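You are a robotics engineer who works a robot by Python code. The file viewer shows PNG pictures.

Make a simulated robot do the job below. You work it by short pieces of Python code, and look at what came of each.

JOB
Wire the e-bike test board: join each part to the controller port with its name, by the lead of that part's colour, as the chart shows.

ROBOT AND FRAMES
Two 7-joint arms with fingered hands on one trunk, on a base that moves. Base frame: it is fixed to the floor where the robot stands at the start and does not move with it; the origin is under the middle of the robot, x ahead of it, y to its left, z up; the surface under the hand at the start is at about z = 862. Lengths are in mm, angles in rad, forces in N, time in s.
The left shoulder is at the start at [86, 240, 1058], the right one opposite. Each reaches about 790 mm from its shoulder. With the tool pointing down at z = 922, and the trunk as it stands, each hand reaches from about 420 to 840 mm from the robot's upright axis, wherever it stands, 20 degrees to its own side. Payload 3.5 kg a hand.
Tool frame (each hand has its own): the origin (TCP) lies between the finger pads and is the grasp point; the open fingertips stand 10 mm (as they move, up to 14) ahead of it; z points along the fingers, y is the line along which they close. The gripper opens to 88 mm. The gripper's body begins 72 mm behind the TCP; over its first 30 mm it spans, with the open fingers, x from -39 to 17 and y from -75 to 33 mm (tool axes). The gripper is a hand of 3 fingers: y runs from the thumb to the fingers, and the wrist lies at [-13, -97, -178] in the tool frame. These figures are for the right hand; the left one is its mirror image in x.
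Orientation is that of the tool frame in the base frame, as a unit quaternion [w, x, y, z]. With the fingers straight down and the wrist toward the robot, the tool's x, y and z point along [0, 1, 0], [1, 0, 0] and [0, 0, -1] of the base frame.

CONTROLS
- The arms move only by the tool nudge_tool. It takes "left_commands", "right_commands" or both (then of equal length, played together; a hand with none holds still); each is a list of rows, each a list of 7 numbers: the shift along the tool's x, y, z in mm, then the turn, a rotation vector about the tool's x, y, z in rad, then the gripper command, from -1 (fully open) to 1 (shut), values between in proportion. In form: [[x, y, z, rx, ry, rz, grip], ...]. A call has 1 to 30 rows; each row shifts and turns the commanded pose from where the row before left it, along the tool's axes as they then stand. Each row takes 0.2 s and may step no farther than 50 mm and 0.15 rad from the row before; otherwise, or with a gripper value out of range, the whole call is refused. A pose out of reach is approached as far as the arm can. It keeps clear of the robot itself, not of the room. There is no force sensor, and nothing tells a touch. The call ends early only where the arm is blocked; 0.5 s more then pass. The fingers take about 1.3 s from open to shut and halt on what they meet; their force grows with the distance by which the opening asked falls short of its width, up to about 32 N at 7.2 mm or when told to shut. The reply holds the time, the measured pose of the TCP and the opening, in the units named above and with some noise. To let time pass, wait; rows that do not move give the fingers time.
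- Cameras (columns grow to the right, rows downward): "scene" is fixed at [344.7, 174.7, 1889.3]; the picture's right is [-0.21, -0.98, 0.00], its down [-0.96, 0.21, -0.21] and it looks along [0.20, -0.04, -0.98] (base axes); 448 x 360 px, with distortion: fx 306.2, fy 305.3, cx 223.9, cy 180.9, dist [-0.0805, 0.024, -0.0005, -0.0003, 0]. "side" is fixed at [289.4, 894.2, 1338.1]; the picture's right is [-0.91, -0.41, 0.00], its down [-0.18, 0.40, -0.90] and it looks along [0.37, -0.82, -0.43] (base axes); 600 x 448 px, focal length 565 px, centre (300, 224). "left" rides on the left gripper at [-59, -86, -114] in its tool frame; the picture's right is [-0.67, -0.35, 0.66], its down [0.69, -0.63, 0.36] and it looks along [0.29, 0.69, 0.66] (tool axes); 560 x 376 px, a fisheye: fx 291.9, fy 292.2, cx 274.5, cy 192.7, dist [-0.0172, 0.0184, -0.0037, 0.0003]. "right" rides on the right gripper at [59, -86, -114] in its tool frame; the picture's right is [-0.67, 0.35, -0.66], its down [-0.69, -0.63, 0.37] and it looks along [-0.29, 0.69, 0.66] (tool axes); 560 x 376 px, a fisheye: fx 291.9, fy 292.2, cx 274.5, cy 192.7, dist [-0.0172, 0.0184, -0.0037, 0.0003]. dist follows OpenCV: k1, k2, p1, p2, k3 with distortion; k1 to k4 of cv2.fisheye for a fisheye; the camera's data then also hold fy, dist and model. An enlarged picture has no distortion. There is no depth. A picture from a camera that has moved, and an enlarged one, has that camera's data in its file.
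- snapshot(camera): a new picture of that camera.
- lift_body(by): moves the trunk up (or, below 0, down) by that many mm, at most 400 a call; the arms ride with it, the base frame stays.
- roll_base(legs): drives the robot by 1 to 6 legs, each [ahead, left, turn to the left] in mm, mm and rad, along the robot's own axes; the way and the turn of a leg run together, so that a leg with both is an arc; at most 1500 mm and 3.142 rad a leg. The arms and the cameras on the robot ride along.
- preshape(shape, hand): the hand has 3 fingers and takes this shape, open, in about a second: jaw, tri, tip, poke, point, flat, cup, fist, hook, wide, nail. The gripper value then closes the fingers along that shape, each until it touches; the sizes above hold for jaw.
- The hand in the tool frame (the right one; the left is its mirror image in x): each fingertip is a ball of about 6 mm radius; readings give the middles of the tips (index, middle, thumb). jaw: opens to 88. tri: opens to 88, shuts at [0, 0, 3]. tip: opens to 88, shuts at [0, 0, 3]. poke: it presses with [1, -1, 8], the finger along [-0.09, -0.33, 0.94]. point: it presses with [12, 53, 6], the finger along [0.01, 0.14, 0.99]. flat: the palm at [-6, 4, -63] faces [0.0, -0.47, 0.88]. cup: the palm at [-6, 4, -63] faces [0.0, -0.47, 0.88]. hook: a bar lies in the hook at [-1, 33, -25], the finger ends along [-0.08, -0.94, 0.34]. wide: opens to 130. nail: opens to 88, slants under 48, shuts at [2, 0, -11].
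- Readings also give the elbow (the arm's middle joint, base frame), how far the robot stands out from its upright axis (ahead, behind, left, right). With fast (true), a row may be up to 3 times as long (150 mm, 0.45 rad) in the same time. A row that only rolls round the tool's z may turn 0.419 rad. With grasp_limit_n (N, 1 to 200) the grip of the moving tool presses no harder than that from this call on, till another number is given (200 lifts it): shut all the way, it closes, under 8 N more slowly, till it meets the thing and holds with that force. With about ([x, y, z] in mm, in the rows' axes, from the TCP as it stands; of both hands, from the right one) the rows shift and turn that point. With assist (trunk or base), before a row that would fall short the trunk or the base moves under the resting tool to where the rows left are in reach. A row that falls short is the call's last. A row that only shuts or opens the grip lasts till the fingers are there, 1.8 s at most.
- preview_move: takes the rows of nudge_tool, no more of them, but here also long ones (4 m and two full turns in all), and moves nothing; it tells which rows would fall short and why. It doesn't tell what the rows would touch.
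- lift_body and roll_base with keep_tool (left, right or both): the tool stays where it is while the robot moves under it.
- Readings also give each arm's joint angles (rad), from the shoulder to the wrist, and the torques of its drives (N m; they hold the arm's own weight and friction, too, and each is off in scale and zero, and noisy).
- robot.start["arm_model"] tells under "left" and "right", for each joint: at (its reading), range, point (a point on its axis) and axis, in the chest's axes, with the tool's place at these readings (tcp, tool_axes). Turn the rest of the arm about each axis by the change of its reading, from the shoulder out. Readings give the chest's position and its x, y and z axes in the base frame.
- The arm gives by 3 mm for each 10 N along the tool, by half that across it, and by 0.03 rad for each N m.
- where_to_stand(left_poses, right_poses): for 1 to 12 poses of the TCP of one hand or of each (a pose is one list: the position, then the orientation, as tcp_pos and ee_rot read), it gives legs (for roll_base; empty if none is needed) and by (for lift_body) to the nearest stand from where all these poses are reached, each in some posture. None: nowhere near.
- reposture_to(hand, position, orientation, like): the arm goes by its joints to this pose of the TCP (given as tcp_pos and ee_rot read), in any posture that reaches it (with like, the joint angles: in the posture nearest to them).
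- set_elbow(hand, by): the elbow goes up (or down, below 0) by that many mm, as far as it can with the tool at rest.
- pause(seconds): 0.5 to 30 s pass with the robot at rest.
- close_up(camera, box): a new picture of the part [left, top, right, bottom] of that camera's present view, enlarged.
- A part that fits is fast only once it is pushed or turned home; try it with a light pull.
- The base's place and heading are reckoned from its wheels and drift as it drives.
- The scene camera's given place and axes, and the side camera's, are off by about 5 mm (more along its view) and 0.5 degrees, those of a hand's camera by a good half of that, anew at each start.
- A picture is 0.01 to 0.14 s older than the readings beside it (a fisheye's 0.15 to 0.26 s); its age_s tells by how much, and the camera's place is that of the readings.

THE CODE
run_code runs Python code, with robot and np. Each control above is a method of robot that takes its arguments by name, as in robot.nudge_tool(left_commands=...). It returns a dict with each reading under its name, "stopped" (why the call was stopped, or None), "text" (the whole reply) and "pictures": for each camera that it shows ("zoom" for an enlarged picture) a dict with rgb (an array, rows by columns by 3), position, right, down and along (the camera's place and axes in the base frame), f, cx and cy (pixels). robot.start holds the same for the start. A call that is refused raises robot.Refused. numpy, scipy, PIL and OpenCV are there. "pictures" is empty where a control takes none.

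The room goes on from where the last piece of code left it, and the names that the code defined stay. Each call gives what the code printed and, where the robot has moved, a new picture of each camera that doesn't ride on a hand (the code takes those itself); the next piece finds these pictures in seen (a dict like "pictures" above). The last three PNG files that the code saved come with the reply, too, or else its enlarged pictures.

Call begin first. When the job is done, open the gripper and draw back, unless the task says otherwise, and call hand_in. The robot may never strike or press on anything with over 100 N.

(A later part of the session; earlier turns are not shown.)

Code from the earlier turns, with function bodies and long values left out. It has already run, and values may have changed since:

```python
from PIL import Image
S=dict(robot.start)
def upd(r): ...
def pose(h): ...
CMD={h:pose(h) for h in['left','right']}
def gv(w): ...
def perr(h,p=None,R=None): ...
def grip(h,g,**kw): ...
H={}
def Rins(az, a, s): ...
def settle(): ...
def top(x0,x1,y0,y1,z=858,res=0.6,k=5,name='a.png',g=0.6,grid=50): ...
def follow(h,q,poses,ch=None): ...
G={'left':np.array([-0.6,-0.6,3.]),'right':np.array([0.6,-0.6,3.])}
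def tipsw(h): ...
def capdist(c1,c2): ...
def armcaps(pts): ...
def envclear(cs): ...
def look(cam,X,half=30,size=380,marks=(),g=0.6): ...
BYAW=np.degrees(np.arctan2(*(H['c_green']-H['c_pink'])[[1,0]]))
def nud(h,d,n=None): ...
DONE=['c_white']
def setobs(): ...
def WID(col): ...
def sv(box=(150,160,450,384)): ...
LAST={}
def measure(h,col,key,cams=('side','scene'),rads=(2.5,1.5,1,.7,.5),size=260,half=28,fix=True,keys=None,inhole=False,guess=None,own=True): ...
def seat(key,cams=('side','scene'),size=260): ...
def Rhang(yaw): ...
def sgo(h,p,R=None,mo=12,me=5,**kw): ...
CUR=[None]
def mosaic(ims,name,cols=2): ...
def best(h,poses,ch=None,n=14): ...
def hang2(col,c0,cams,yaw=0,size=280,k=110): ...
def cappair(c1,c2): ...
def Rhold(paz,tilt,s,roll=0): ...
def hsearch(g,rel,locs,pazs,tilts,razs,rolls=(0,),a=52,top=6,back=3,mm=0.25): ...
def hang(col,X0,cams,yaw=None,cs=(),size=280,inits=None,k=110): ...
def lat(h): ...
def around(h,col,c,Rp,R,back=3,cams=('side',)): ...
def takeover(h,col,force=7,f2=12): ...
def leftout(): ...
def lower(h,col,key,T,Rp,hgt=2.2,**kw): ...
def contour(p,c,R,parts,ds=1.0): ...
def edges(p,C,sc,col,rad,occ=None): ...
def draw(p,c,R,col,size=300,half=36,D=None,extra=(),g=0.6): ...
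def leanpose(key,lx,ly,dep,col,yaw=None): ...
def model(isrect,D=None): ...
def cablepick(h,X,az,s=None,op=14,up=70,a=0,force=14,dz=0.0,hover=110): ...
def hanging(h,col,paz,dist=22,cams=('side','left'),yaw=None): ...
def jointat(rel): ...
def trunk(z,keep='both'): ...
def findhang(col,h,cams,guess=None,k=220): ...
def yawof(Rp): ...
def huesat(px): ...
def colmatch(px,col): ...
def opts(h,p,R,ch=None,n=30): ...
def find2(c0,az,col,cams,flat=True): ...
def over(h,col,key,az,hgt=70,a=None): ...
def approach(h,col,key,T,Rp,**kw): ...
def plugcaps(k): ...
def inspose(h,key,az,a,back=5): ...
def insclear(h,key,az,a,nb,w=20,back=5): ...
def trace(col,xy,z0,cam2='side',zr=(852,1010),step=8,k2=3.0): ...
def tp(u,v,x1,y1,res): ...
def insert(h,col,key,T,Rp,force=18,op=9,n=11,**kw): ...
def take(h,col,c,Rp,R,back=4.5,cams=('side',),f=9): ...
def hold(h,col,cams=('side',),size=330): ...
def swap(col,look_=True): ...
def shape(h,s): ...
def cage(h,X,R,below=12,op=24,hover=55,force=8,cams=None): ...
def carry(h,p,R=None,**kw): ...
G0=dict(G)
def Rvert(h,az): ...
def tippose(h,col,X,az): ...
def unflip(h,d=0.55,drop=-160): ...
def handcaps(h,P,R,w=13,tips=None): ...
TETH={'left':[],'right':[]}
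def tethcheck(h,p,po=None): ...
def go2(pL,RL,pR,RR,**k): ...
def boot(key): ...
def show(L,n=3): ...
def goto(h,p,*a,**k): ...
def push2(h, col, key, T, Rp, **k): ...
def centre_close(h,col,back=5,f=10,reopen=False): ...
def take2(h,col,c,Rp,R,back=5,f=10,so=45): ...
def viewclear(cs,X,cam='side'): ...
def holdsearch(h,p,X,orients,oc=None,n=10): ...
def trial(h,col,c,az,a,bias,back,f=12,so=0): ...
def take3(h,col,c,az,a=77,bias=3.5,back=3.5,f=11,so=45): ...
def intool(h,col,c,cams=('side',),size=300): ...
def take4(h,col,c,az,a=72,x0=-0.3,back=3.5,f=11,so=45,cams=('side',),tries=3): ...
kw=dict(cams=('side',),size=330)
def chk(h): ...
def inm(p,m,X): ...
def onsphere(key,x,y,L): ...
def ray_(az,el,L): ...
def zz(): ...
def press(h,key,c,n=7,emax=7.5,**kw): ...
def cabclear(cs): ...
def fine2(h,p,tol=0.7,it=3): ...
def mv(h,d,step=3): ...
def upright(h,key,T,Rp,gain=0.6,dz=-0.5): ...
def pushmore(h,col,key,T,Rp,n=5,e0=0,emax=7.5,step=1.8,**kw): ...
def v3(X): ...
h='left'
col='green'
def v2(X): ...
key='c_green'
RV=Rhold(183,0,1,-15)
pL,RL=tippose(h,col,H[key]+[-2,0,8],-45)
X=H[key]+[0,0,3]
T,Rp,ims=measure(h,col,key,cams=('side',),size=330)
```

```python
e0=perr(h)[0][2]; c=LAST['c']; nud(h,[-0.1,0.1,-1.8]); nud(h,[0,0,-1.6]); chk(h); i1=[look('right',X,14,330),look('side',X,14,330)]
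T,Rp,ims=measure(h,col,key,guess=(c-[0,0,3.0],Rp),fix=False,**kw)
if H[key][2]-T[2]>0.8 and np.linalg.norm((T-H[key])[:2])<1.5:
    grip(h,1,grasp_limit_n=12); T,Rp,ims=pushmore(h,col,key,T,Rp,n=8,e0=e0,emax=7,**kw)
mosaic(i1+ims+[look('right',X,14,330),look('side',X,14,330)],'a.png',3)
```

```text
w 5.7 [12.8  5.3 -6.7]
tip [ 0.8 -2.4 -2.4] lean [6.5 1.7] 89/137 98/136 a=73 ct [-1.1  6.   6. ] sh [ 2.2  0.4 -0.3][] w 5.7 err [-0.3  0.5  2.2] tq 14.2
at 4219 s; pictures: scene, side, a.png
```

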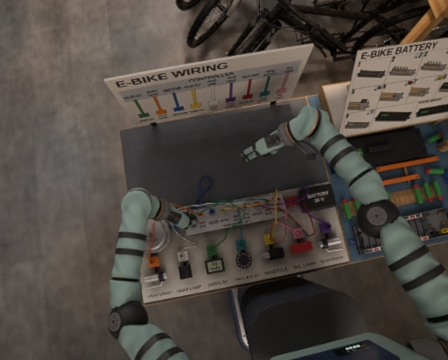

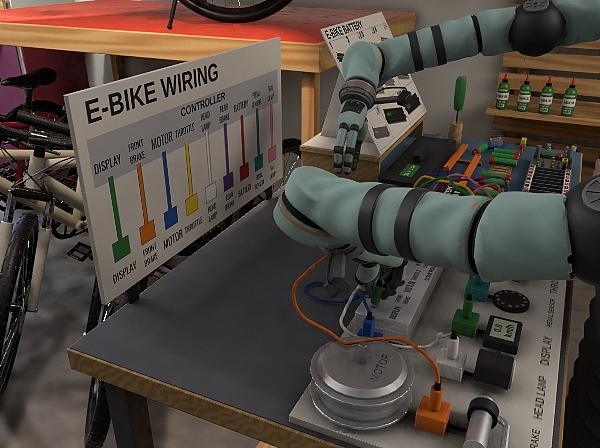

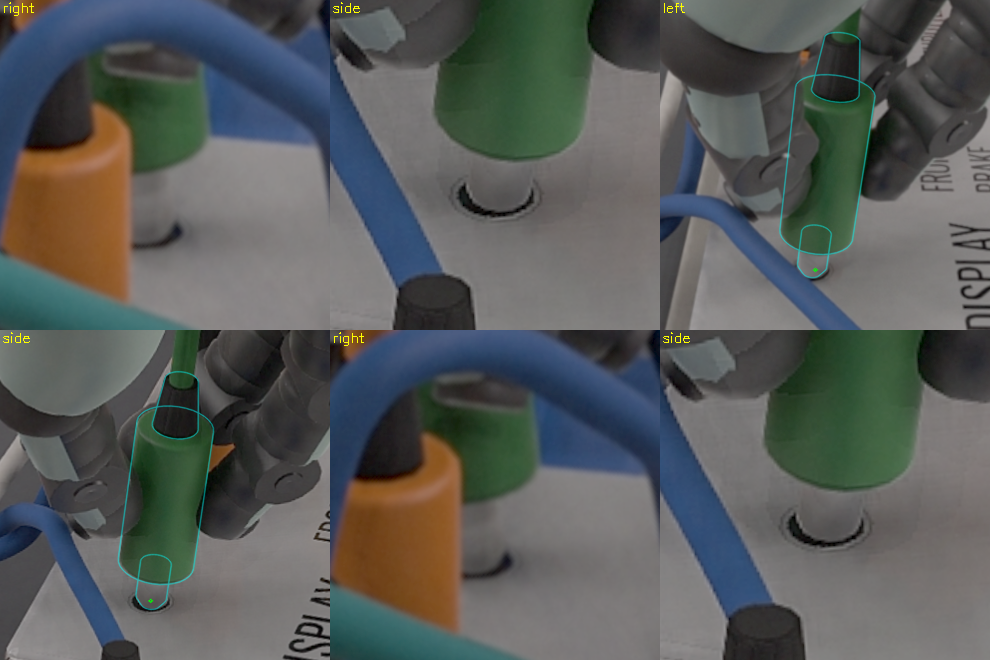

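```python
nud(h,[2.0,0.4,-0.3]); chk(h)
T,Rp,ims=measure(h,col,key,inhole=True,guess=(H[key]+[-0.5,0,20.5],Rhang(0)),fix=False,**kw)
mosaic(ims+[look('right',X,14,330),look('side',X,14,330),look('right',X+[0,0,15],35,330)],'a.png',5); print(S[h+'_fingertips'])
```

```text
w 5.7 [12.8  5.3 -6.7]
tip [ 0.  -0.1 -0.6] lean [ 4.1 -0.3] 87/138 94/136 a=73 ct [-2.4  5.4  0.2] sh [ 2.   0.9 -1.2][] w 5.7 err [-0.3 -0.2  0.3] tq 15.5
[[-9.0, 12.8, 3.4], [8.3, 5.3, 3.1], [1.3, -6.7, 2.1]]
at 4221 s; pictures: scene, side, a.png
```

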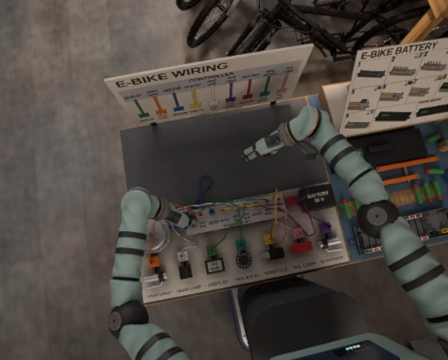

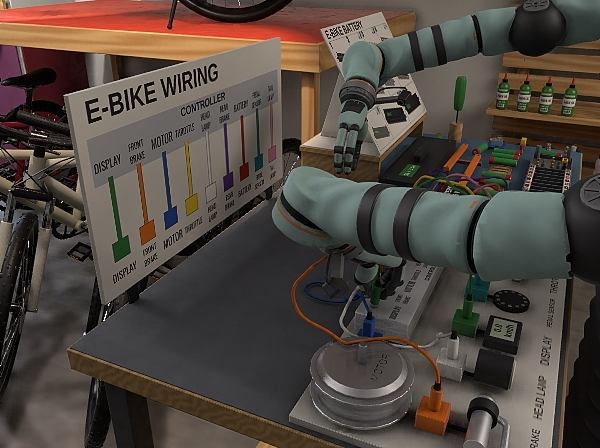

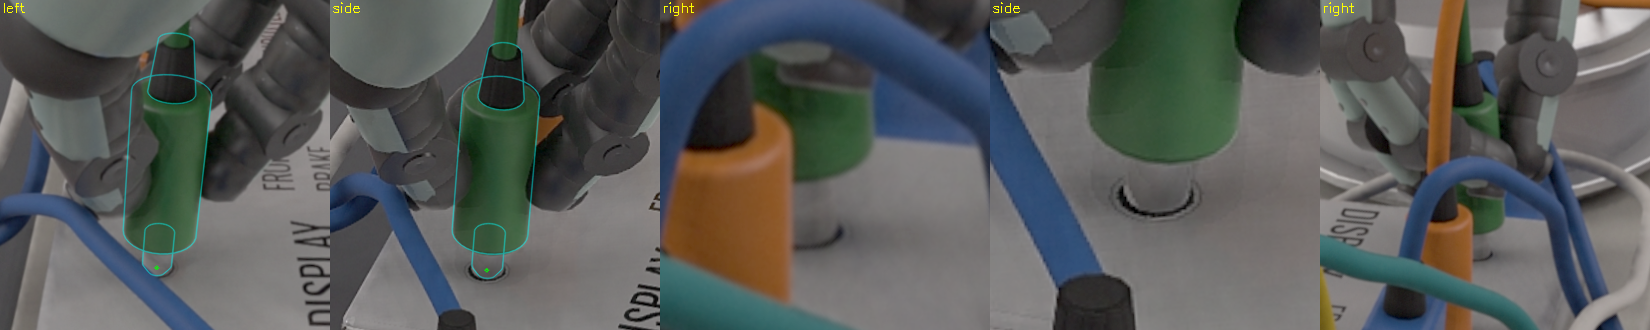

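```python
for i in range(5):
    lat_=np.clip(Rp[:2,0]*18,-1.3,1.3); s=0.9 if np.degrees(np.linalg.norm(Rp[:2,0]))>3.5 else 1.5
    c=LAST['c']; z0=pose(h)[0]; nud(h,np.r_[lat_,-s]); mv_=pose(h)[0]-z0
    T,Rp,ims=measure(h,col,key,inhole=True,guess=(c+[0,0,0.5*mv_[2]],Rp),fix=False,**kw); y=np.array(S[h+'_fingertips'])[:,1]; print('   ',y)
    if H[key][2]-T[2]>3.4 or perr(h)[0][2]-e0>4 or y[1]<3 or y[:2].mean()-y[2]<12: break
mosaic(ims+[look('right',X,14,330),look('side',X,14,330),look('right',X+[0,0,15],35,330)],'a.png',5)
```

```text
tip [ 0.1 -0.  -0.7] lean [ 2.5 -1. ] 82/137 85/136 a=72 ct [-2.5  4.3 -0.2] sh [ 1.1  0.8 -1. ][] w 5.7 err [-0.5 -0.7  0.7] tq 15.6
    [12.8  5.3 -6.7]
tip [ 0.1 -0.  -1.5] lean [ 0.5 -0.5] 61/137 86/137 a=70 ct [-2.   5.2  1.1] sh [ 1.4  0.6 -0.6][] w 5.7 err [-0.8  1.   2. ] tq 15.2
    [12.4  5.3 -6.5]
tip [ 0.1  0.  -2.2] lean [0.2 0.3] 66/138 85/137 a=70 ct [-2.7  5.6 -0.5] sh [ 1.7  0.6 -0.7][] w 5.7 err [-0.1  0.2  1.6] tq 14.9
    [12.4  5.3 -6.5]
tip [ 0.1  0.  -2.7] lean [1.1 1.3] 65/139 84/137 a=69 ct [-1.9  5.1 -0.2] sh [ 1.9  1.1 -1.5][] w 5.7 err [-1.7 -0.5  3.4] tq 14.0
    [12.4  5.3 -6.5]
tip [ 0.1 -0.  -3. ] lean [ 0.3 -0.2] 57/138 81/137 a=70 ct [-2.7  5.7 -0.2] sh [ 2.   0.6 -0.6][] w 5.7 err [-0.8  0.1  4. ] tq 13.0
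    [12.4  5.3 -6.5]
at 4226 s; pictures: scene, side, a.png
```

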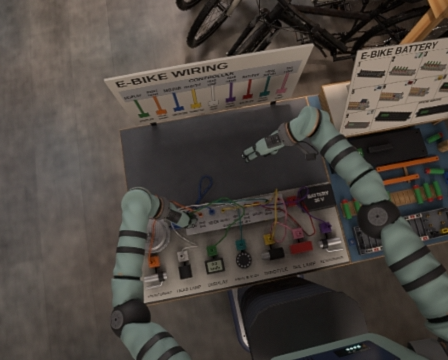

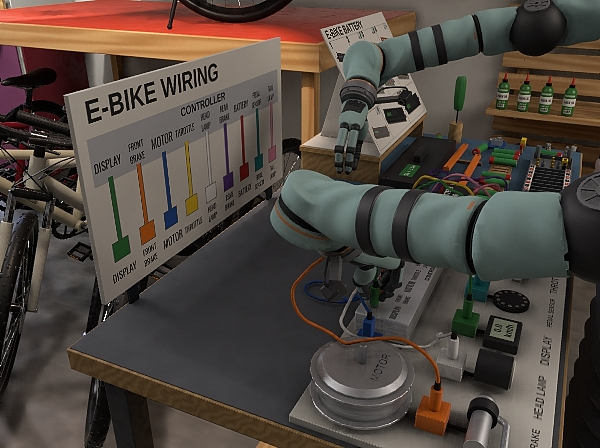

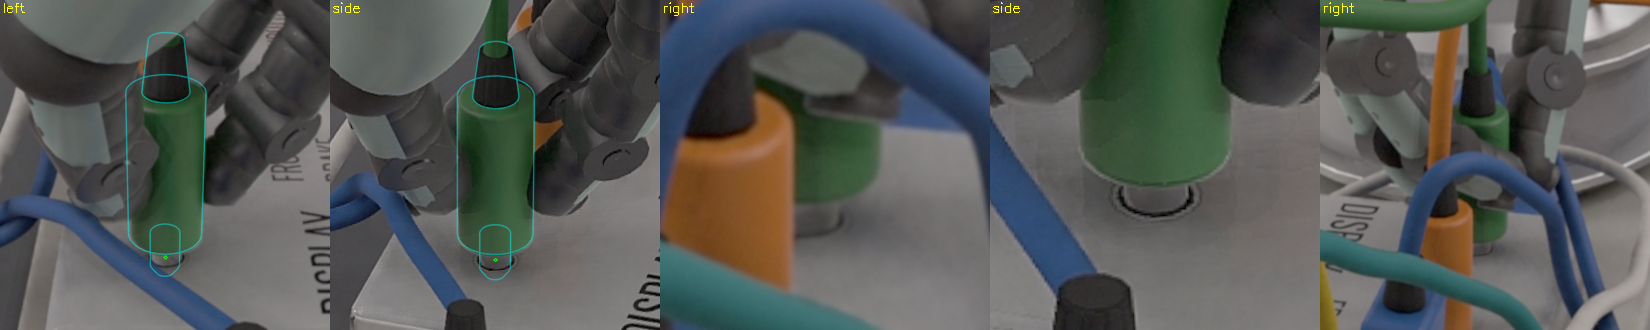

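```python
grip(h,1,grasp_limit_n=13)
for i in range(6):
    lat_=np.clip(Rp[:2,0]*15,-1.0,1.0); s=0.8 if np.degrees(np.linalg.norm(Rp[:2,0]))>3.5 else 1.5
    c=LAST['c']; z0=pose(h)[0]; nud(h,np.r_[lat_,-s]); mv_=pose(h)[0]-z0
    T,Rp,ims=measure(h,col,key,inhole=True,guess=(c+[0,0,0.5*mv_[2]],Rp),fix=False,**kw); y=np.array(S[h+'_fingertips'])[:,1]; print('   ',y,(tipsw(h)-H[key])[:,2].round(1))
    if H[key][2]-T[2]>8.1 or perr(h)[0][2]-e0>7 or y[1]<2.5 or y[:2].mean()-y[2]<12 or (tipsw(h)-H[key])[:,2].min()<7.5: break
mosaic(ims+[look('right',X,14,330),look('side',X,14,330),look('right',X+[0,0,15],35,330)],'a.png',5)
```

```text
tip [ 0.   0.  -3.8] lean [0.7 1.5] 63/137 82/137 a=69 ct [-2.3  4.3 -0.2] sh [-0.   0.3  0.1][] w 5.6 err [-0.4 -1.   4. ] tq 12.4
    [12.4  6.2 -4.9] [15.  19.6 17.4]
tip [ 0.1  0.  -4. ] lean [ 0.3 -0.1] 60/138 81/137 a=70 ct [-2.1  5.1 -2.1] sh [ 0.7  0.9 -1. ][] w 5.6 err [-0.2 -1.2  4.4] tq 11.7
    [12.6  6.2 -5. ] [12.3 18.5 16.7]
tip [ 0.1 -0.  -7.1] lean [0.6 0.1] 62/138 72/137 a=70 ct [-2.8  5.5 -0.1] sh [ 0.9  0.6 -0.5][] w 5.5 err [-0.2 -0.6  4.4] tq 12.7
    [12.6  6.2 -4.7] [10.9 17.  15. ]
tip [ 0.1  0.6 -9.2] lean [0.1 3.8] 54/141 73/140 a=67 ct [-3.4  7.5 -0.6] sh [ 3.   0.7 -0.7][] w 5.5 err [-0.4 -0.7  3.5] tq 13.1
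    [12.6  6.2 -4.7] [ 8.5 14.6 12.6]
at 4231 s; pictures: scene, side, a.png
```

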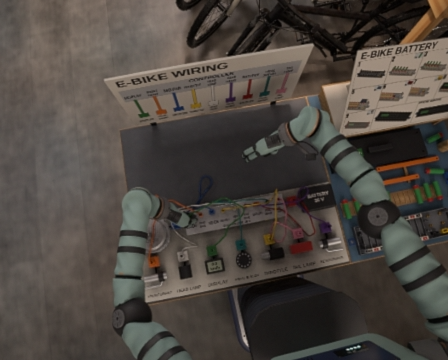

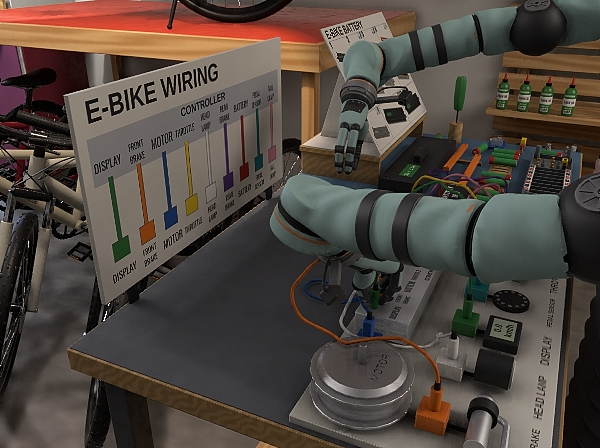

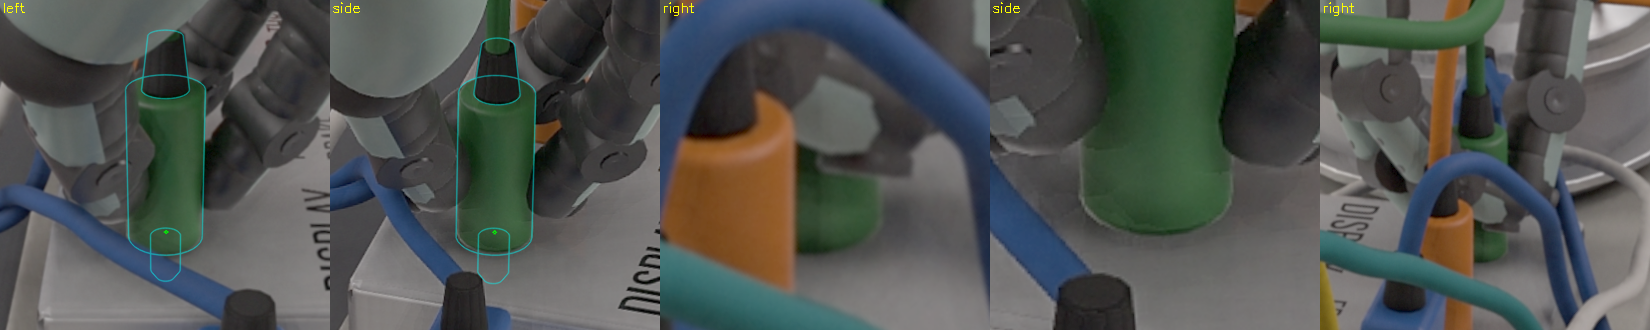

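```python
def v2(X): return [look('right',X,14,300),look('side',X,14,300)]
nud(h,[0,0,-1.0]); print(perr(h)[0].round(1)); ims=v2(X)
nud(h,[0,0,perr(h)[0][2]-e0+1.5]); nud(h,[0,0,1.8]); print('pull',perr(h)[0].round(1),np.array(S[h+'_fingertips'])[:,1]); ims+=v2(X)
nud(h,[0,0,-4.0]); nud(h,[0,0,-3.0]); print(perr(h)[0].round(1),(tipsw(h)-H[key])[:,2].round(1)); ims+=v2(X); nud(h,[0,0,3.0])
mosaic(ims,'a.png',6)
```

```text
[-0.6 -0.9  4.6]
pull [-0.5  0.1 -0.5] [14.1  5.8 -4.2]
[-0.5 -0.4  4.8] [ 8.6 15.5 13.1]
at 4238 s; pictures: scene, side, a.png
```

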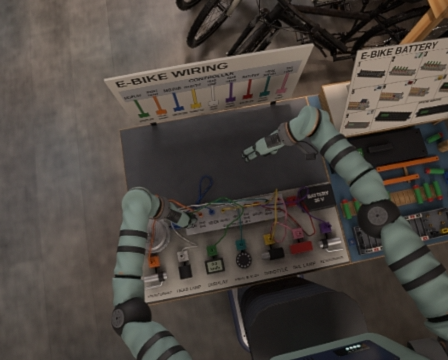

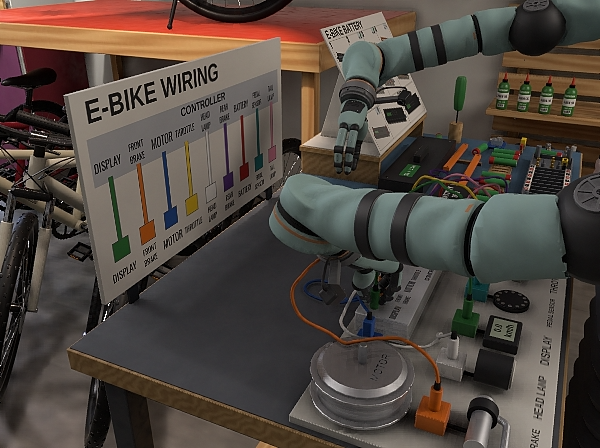

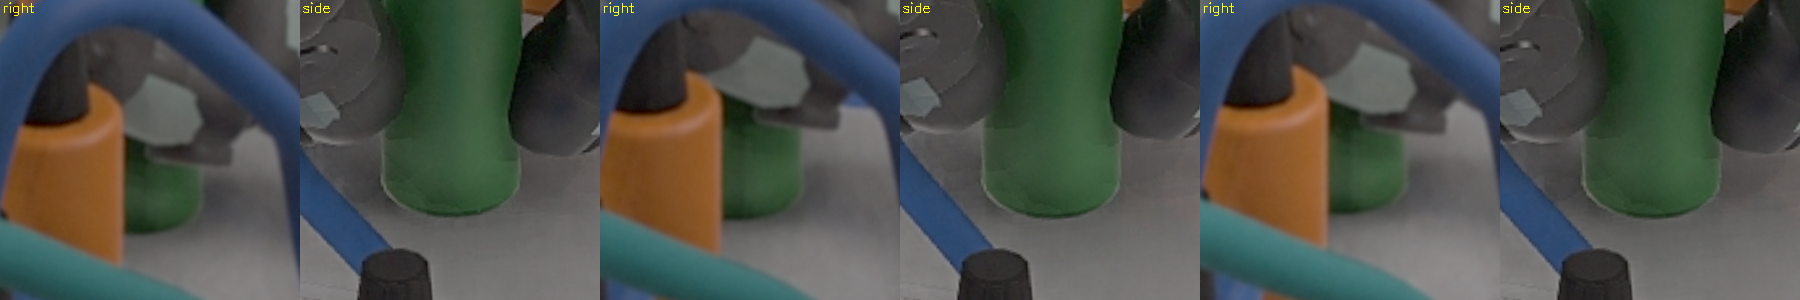

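```python
grip(h,gv(21)); settle(); RR=pose(h)[1]; TETH['left']=[]; TETH['right']=[]
goto(h,CMD[h][0]-22*RR[:,2]+[0,0,4],step=5,contact=True,quiet=True); goto(h,CMD[h][0]+[-22,14,30],step=6,quiet=True); settle(); i1=look('side',H[key]+[0,30,50],110,450)
R_=Rins(170,72,-1); print([(round(o[0],2),o[2].round(2)) for o in follow(h,S[h+'_joint angles'],[(CMD[h][0]+[-10,20,70],R_),(np.array([420,400,1200.]),Rhold(70,15,1,-20))])])
goto(h,CMD[h][0]+[-10,20,70],R_,step=8,quiet=True); settle(); DONE.append(key); setobs(); CUR[0]=None
mosaic([i1,look('side',H[key]+[0,30,50],110,450)],'b.png',2)
```

```text
[(np.float64(0.38), array([ 0.44,  1.19, -0.37,  1.77,  2.25, -1.48, -1.03])), (np.float64(0.34), array([-0.35,  1.56,  0.54,  2.17,  1.51, -0.88,  0.4 ]))]
at 4247 s; pictures: scene, side, b.png
```

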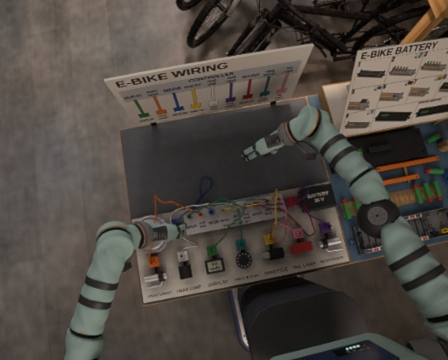

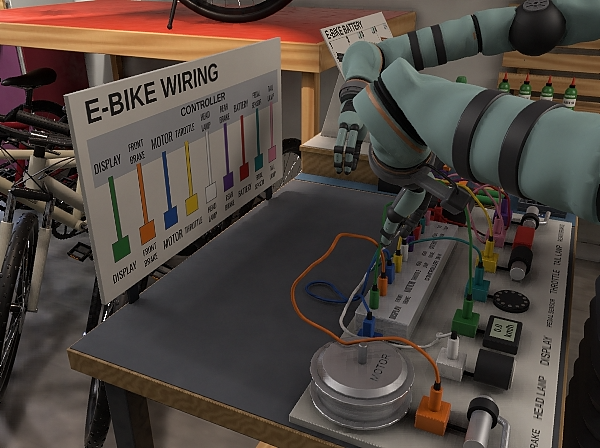

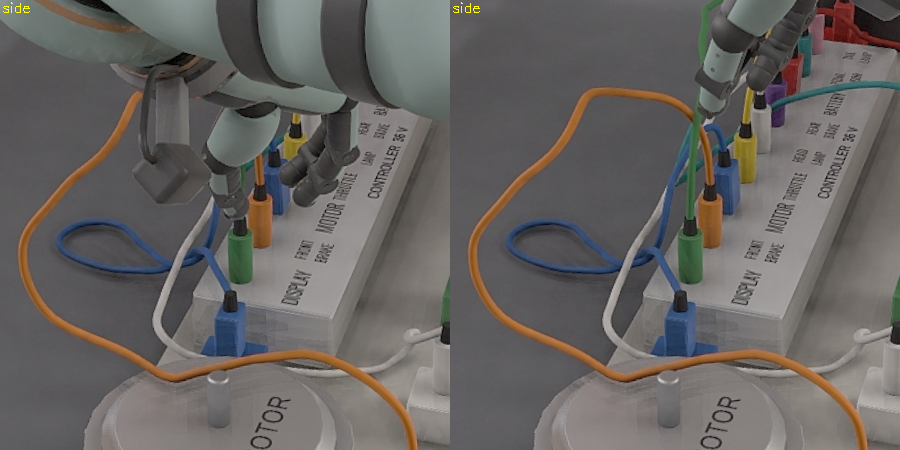

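```python
sgo(h,(410,380,1130),Rins(200,75,-1)); sgo(h,(430,420,1230),Rhold(60,10,1,-20))
sgo('right',(560,0,1120),RV); sgo('right',(500,-130,1200),Rhold(165,0,1,-15)); upd(robot.pause(seconds=2))
print(DONE)
cols=['green','orange','blue','yellow','white','purple','red','teal','pink']
for pre,nm in (('c_','b.png'),('p_','c.png')):
    A=[seat(pre+k,size=200) for k in cols]; mosaic([a[0] for a in A]+[a[1] for a in A],nm,9)
top(250,760,-330,480,res=0.8,k=3,name='a.png')
```

```text
['c_white', 'c_blue', 'p_blue', 'p_white', 'c_red', 'p_red', 'c_teal', 'p_teal', 'c_purple', 'p_purple', 'c_pink', 'p_pink', 'c_yellow', 'p_yellow', 'c_orange', 'p_orange', 'p_green', 'c_green']
c_green shoulder-hole [ 0.01 -0.01 -0.08] lean [-0.7 -0.4] ['93/137', '24/93']
c_orange shoulder-hole [-0.01  0.03 -0.1 ] lean [-0.3  0.1] ['89/138', '15/91']
c_blue shoulder-hole [0.15 0.22 1.27] lean [-3.9 -1.4] ['78/147', '47/108']
c_yellow shoulder-hole [0.06 0.01 0.12] lean [0.4 0.2] ['82/140', '20/89']
c_white shoulder-hole [-0.03 -0.03 -0.21] lean [-2.   2.6] ['76/141', '0/94']
c_purple shoulder-hole [ 0.06  0.03 -0.47] lean [0.1 1.9] ['80/142', '6/92']
c_red shoulder-hole [-0.32 -0.01  0.74] lean [2.4 0.5] ['77/149', '19/106']
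c_teal shoulder-hole [ 0.18  0.04 -0.35] lean [-0.1  1.5] ['57/144', '10/98']
c_pink shoulder-hole [-0.01  0.06 -2.29] lean [-0.4  2.4] ['34/143', '27/101']
p_green shoulder-hole [0.02 0.03 0.17] lean [ 0.1 -0.5] ['84/143', '26/88']
p_orange shoulder-hole [-0.03  0.04  0.53] lean [ 1.  -0.9] ['73/140', '16/107']
p_blue shoulder-hole [-0.09 -0.04  0.29] lean [-0.4  2.7] ['89/145', '35/108']
p_yellow shoulder-hole [0.02 0.03 0.01] lean [ 0.3 -0.4] ['84/147', '18/94']
p_white shoulder-hole [ 0.18 -0.04  0.66] lean [-2.1  0.9] ['107/142', '21/95']
p_purple shoulder-hole [-0.26 -0.01 -0.2 ] lean [-0.5  0.9] ['53/152', '25/112']
p_red shoulder-hole [ 0.01  0.01 -0.03] lean [-0.2  0.9] ['77/151', '17/113']
p_teal shoulder-hole [0.11 0.02 0.34] lean [-1.8 -0.2] ['86/144', '30/89']
p_pink shoulder-hole [ 0.07  0.01 -0.08] lean [0.1 0.8] ['59/150', '13/105']
at 4257 s; pictures: scene, side, b.png, c.png, a.png
```

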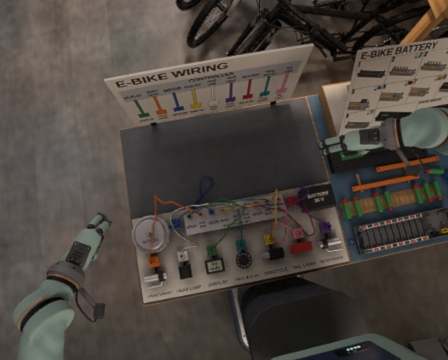

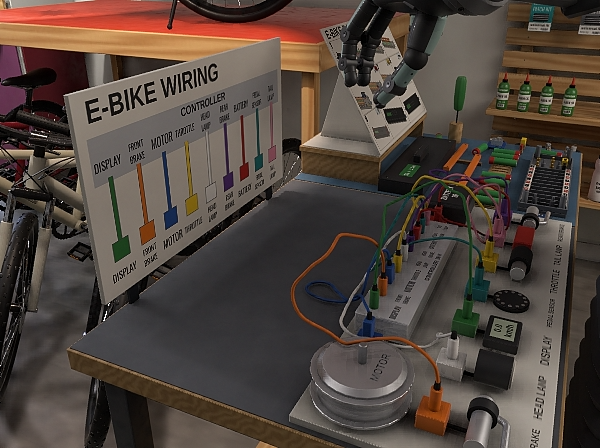

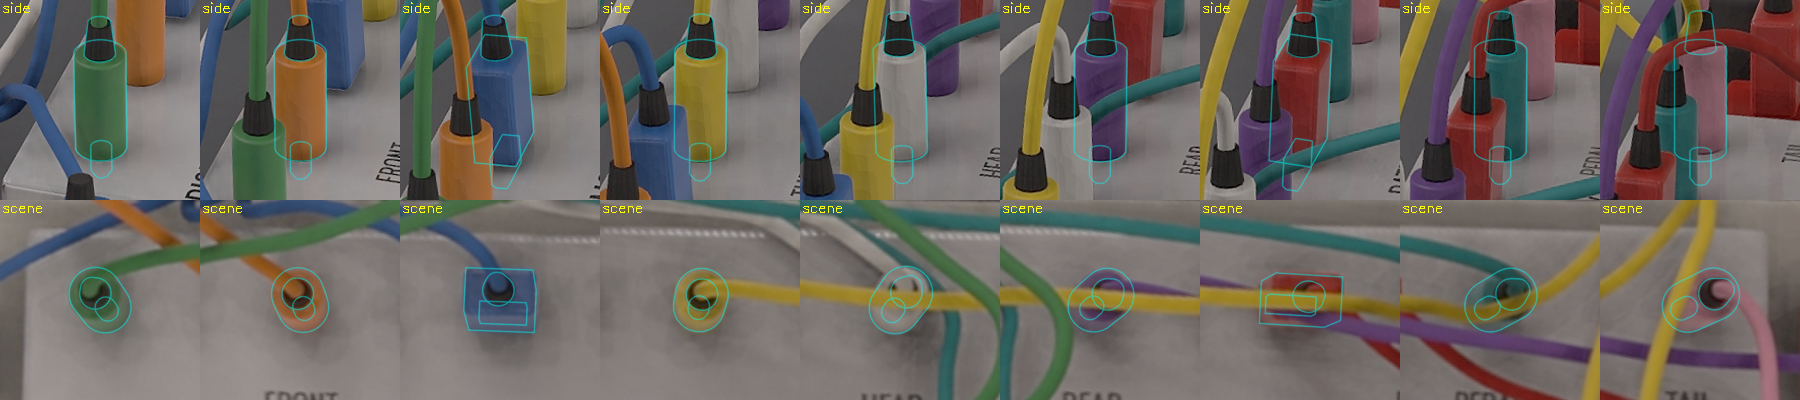

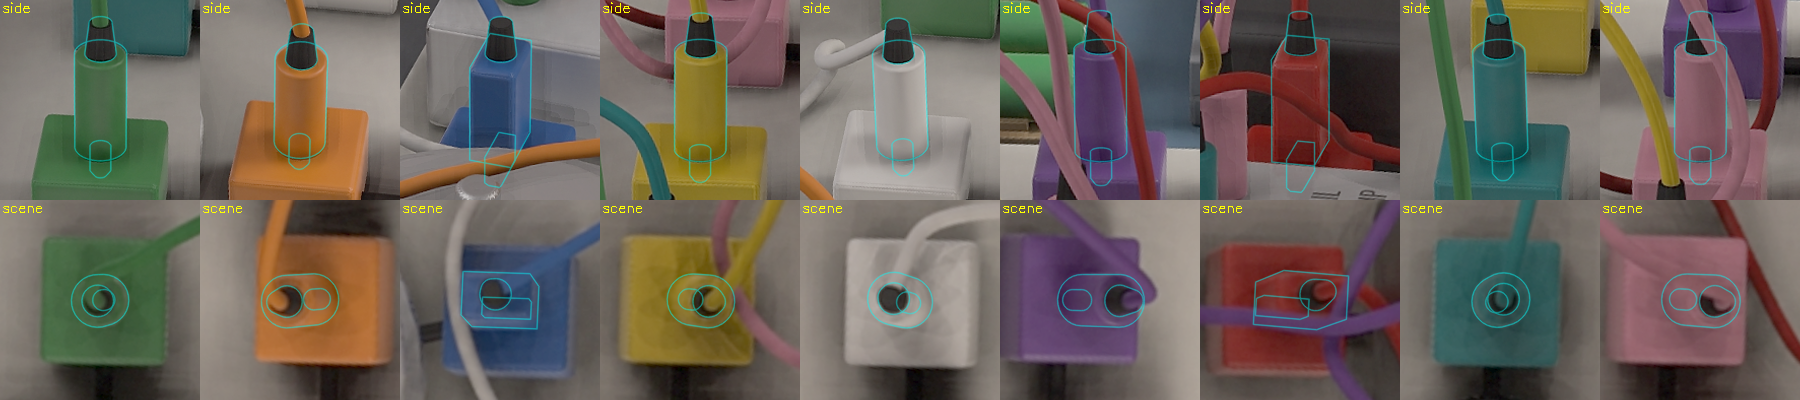

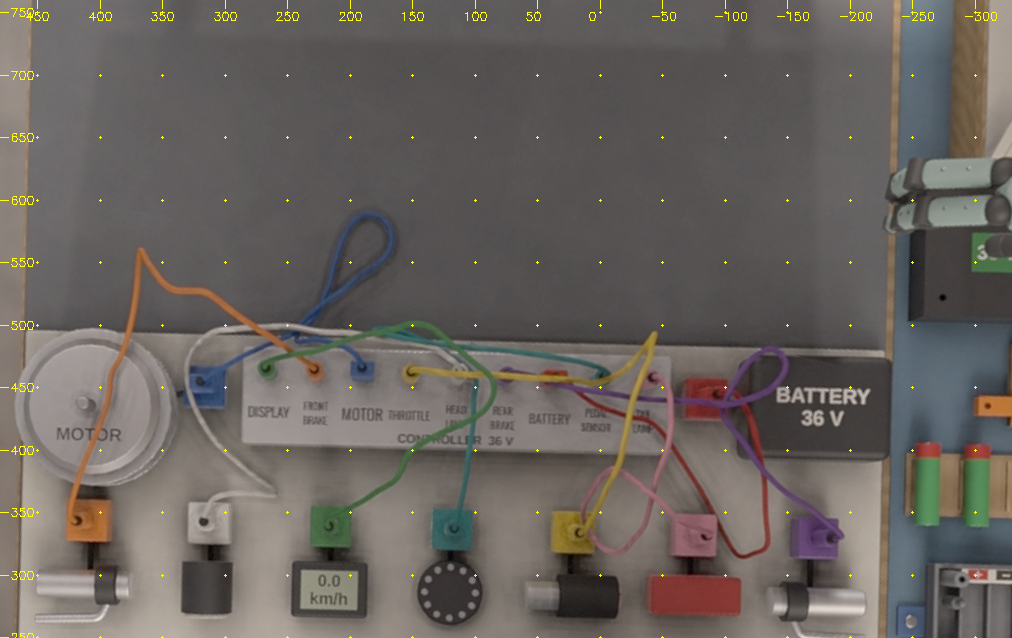

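```python
ims=[look('side',H[k]+[0,0,10],24,450,g=0.5) for k in ('c_blue','c_red','p_white','p_orange','c_pink','c_white','p_blue','p_teal')]
mosaic(ims,'a.png',4)
Image.fromarray(sv((330,150,560,340))).save('b.png')
print({k:H[k].round(1) for k in ('c_blue','c_red','p_white','c_yellow','c_orange','c_purple','c_teal')},BYAW,WID('blue'))
```

```text
{'c_blue': array([455.4, 188.6, 897.1]), 'c_red': array([451.9,  44.4, 897.1]), 'p_white': array([341.1, 309.7, 885. ]), 'c_yellow': array([454.6, 152.6, 897.1]), 'c_orange': array([456.3, 224.7, 897.1]), 'c_purple': array([452.8,  80.5, 897.1]), 'c_teal': array([451. ,   8.4, 897.1])} 88.60680246630038 16.6
at 4257 s; pictures: a.png, b.png
```

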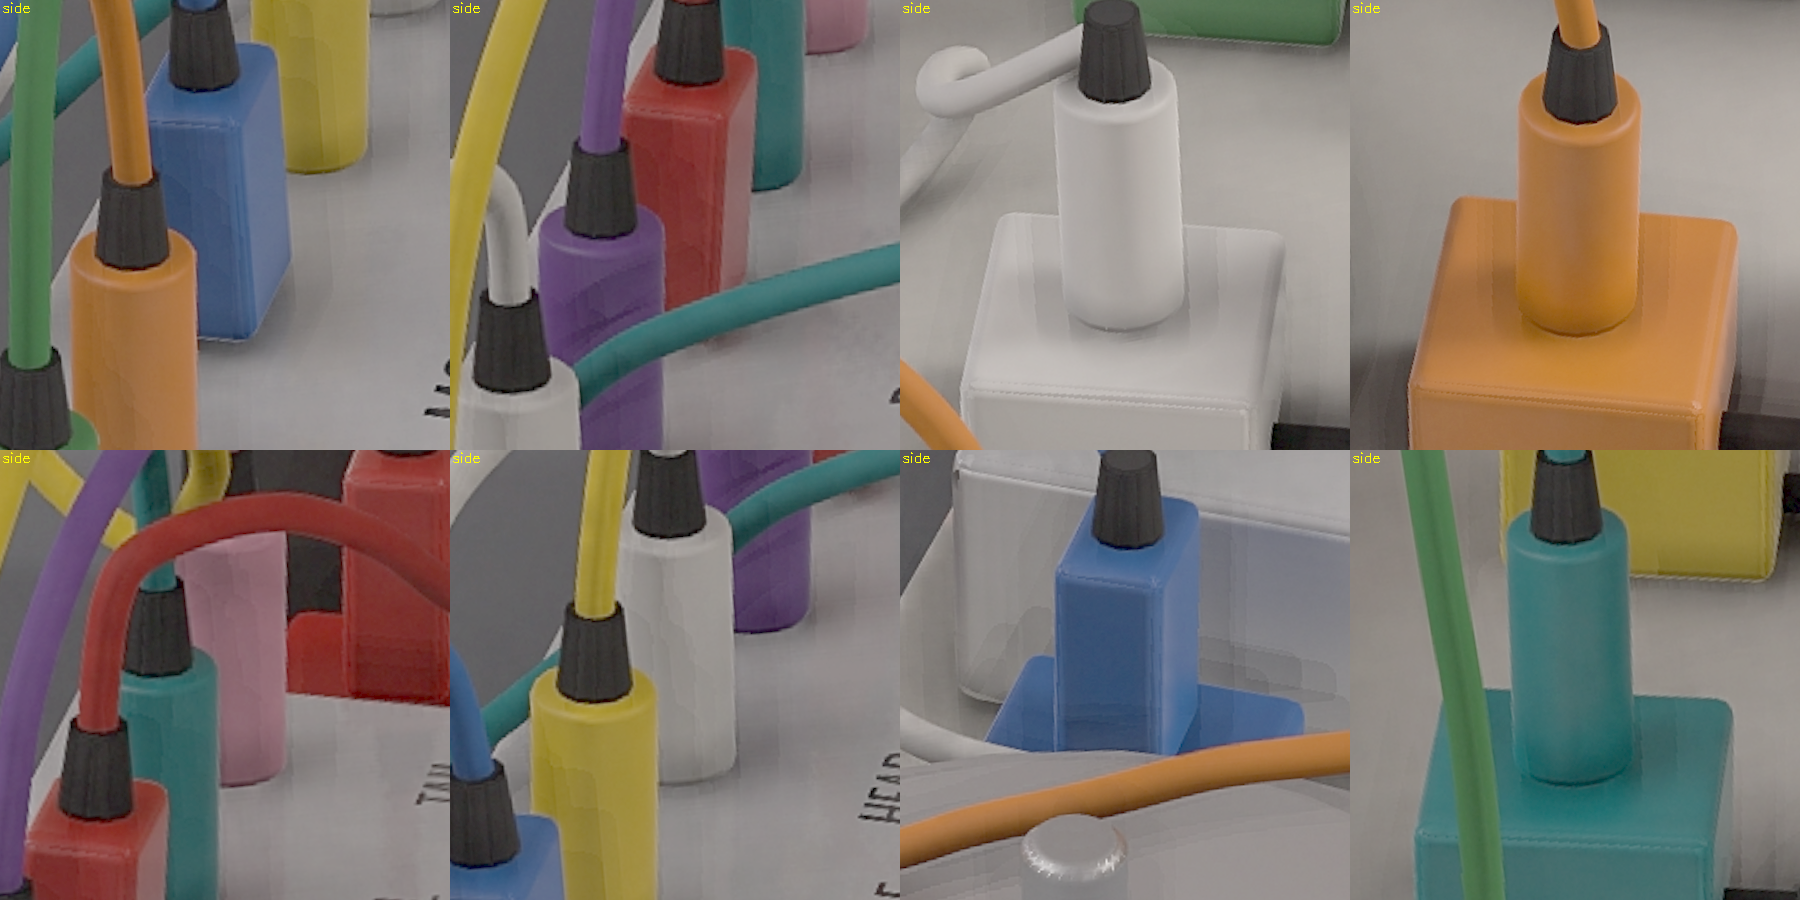

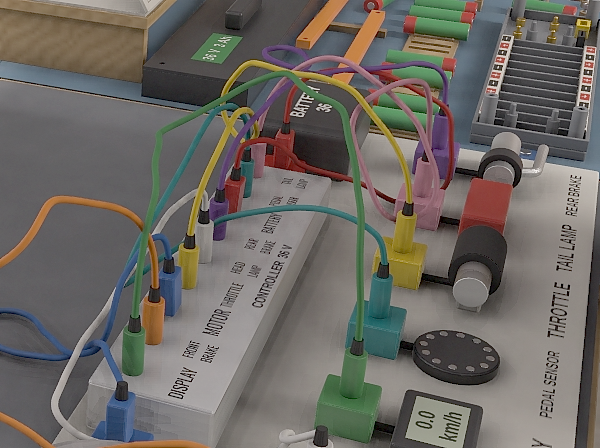

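```python
xy=[tp(u,v,760,480,0.8) for u,v in [(272,363),(310,352),(360,338),(415,324),(450,335),(485,365),(492,385),(478,415),(440,435),(410,455),(395,485),(360,505),(338,520)]]
LG,im=trace('green',xy,858,zr=(925,1100),k2=2.2,step=6); Image.fromarray(im).save('a.png')
for i in range(0,len(LG),3): print(i,LG[i].round(0))
```

```text
0 [ 452.  250. 1002.]
3 [457. 235. 999.]
6 [461. 220. 997.]
9 [466. 205. 996.]
12 [470. 190. 996.]
15 [474. 174. 999.]
18 [478. 159. 999.]
21 [477. 144. 999.]
24 [472. 129. 999.]
27 [ 462.  117. 1004.]
30 [ 452.  105. 1004.]
33 [438.  99. 998.]
36 [ 423.  105. 1003.]
39 [ 412.  116. 1010.]
42 [ 404.  130. 1018.]
45 [ 396.  144. 1027.]
48 [ 386.  156. 1033.]
51 [ 373.  163. 1040.]
54 [ 363.  174. 1023.]
57 [ 356.  187. 1011.]
60 [347. 201. 991.]
at 4257 s; pictures: a.png
```

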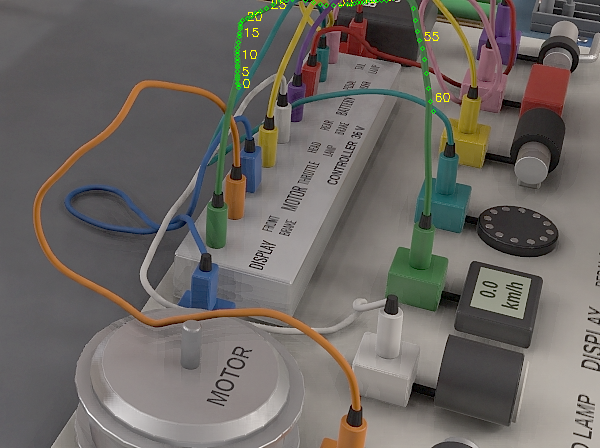

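```python
h='left'; shape(h,'tip'); G[h]=np.array(G0[h]).copy(); grip(h,gv(25)); print(S[h+'_fingertips'])
key='c_blue'; RB=Rins(178.6,57,-1); Pb=H[key]+[0,0,19]-RB@G[h]
way=[(np.array([410,300,1090.]),RB),(np.array([412,275,965.]),RB),(np.array([420,235,930.]),RB),(np.array([422,Pb[1],925.]),RB),(Pb,RB)]
GC=[(LG[i]+[0,0,20*(i<40)],LG[i+2]+[0,0,20*(i<38)],2.3) for i in range(0,len(LG)-2,2)]+[(LG[-1],boot('p_green'),2.3),(LG[0],boot('c_green'),2.3)]
PL=[(H[k],H[k]+[0,0,28],6.5) for k in ('c_green','c_orange','c_yellow','p_green','p_white')]+[(H[k],H[k]+[0,0,60],3) for k in ('c_green','c_orange','c_yellow')]
for o,(p,R_) in zip(follow(h,S[h+'_joint angles'],way),way):
    cs=handcaps(h,p,R_,25)+armcaps(o[3]); print(round(o[0],2),o[2].round(2),o[3][3].round(0),'green',round(capdist(cs,GC),1),'plugs',round(capdist(cs,PL),1),'env',round(envclear(cs[6:]),1))
```

```text
[[0.1, 15.4, 2.5], [6.9, -3.6, -39.8], [0.1, -17.9, 1.4]]
0.43 [ 0.18  1.38 -0.15  2.09  2.05 -1.05 -1.04] [  73.  533. 1225.] green 74.5 plugs 130.2 env 165.8
0.44 [ 0.13  1.09 -0.34  1.97  1.73 -0.96 -1.16] [  71.  501. 1137.] green 33.2 plugs 35.3 env 56.7
0.56 [ 0.18  0.95 -0.45  1.93  1.55 -0.94 -1.1 ] [  87.  476. 1104.] green 12.5 plugs 22.7 env 33.9
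0.56 [ 0.24  0.85 -0.52  1.95  1.38 -0.97 -0.94] [ 104.  454. 1084.] green 2.7 plugs 22.8 env 29.6
0.7 [ 0.33  0.81 -0.54  1.82  1.43 -0.97 -1.01] [ 128.  442. 1082.] green 13.4 plugs -0.8 env -1.2
at 4259 s; pictures: scene, side
```

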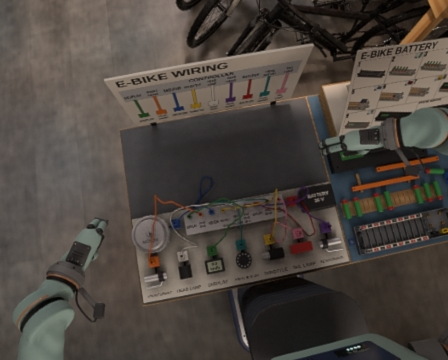

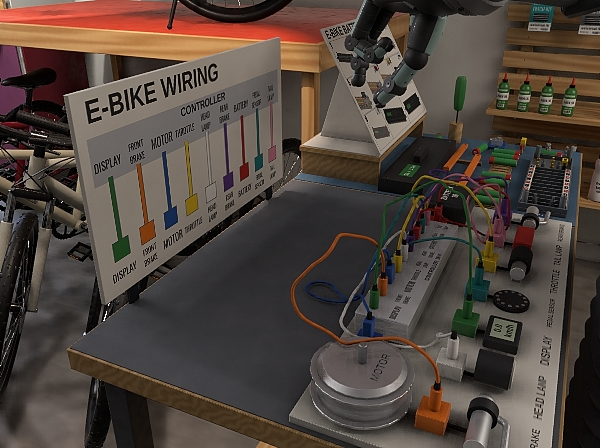

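```python
RB=Rins(178.6,52,-1); grip(h,gv(27)); t=np.array(S[h+'_fingertips']); mid=(t[0]+t[2])/2; print(t)
Pb=H[key]+[0,0,18]-RB@mid
way=[(np.array([410,300,1090.]),RB),(np.array([415,275,965.]),RB),(np.array([424,235,926.]),RB),(np.array([426,Pb[1],919.]),RB)]
for p,R_ in way: print(sgo(h,p,R_,step=10 if p[2]>950 else 6))
settle(); X=H[key]+[0,0,18]; print(tipsw(h)-X)
mosaic([look('left',X,50,450),look('side',X+[-30,0,30],100,450),look('scene',X+[-30,0,30],100,450)],'a.png',3)
```

```text
[[  0.   18.5   2.5]
 [  6.6  -2.4 -39.8]
 [  0.5 -19.3   2.1]]
(364.2, 166.0)
(364.1, 55.8)
(364.0, 30.9)
(342.4, 27.3)
[[-27.83 -19.01   4.02]
 [-48.1    2.19  41.56]
 [-26.99  18.78   4.72]]
at 4273 s; pictures: scene, side, a.png
```

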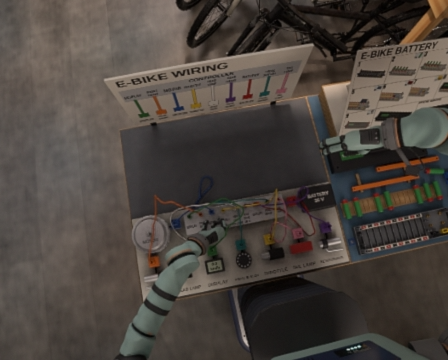

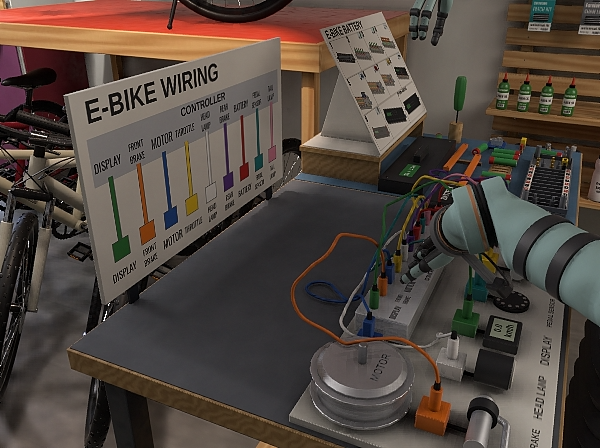

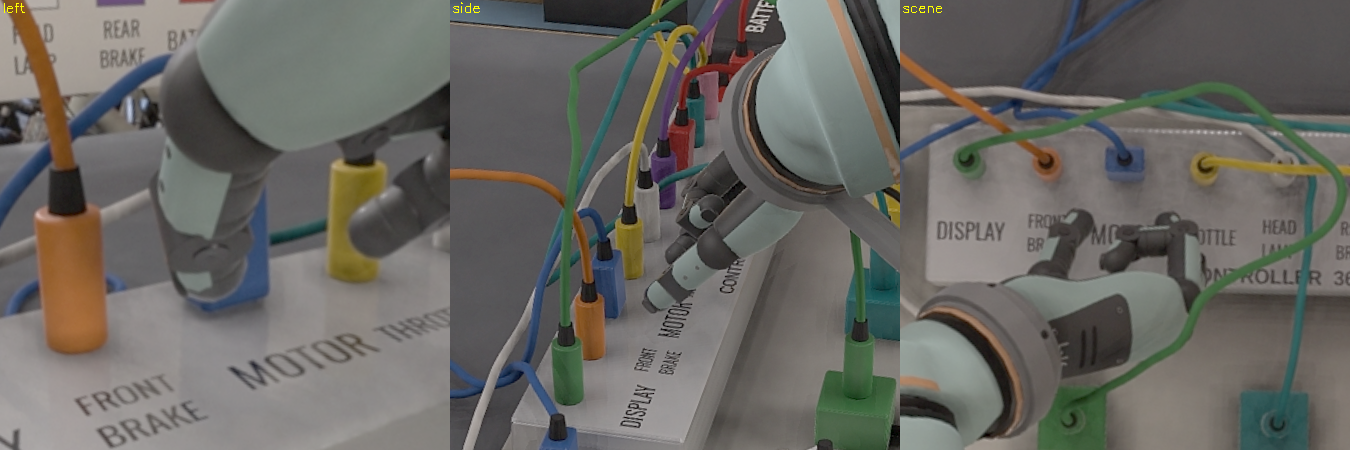

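```python
grip(h,gv(23)); settle(); t=tipsw(h); d=X-(t[0]+t[2])/2; print(d,t-X)
goto(h,CMD[h][0]+d+[-10,0,0],step=4,quiet=True); settle(); t=tipsw(h); d=X-(t[0]+t[2])/2; i1=[look('left',X,35,400),look('scene',X,45,400)]
nud(h,d+[0.5,0,0]); print(tipsw(h)-X,perr(h)[0])
mosaic(i1+[look('left',X,35,400),look('side',X,35,400),look('scene',X,45,400)],'a.png',3)
```

```text
[27.1  -0.13 -2.9 ] [[-26.72 -17.72   1.95]
 [-46.47   2.86  41.93]
 [-27.47  17.99   3.85]]
[[  0.77 -17.43  -1.21]
 [-19.04   3.24  38.69]
 [  0.04  18.29   0.61]] [0.01 0.84 0.9 ]
at 4278 s; pictures: scene, side, a.png
```

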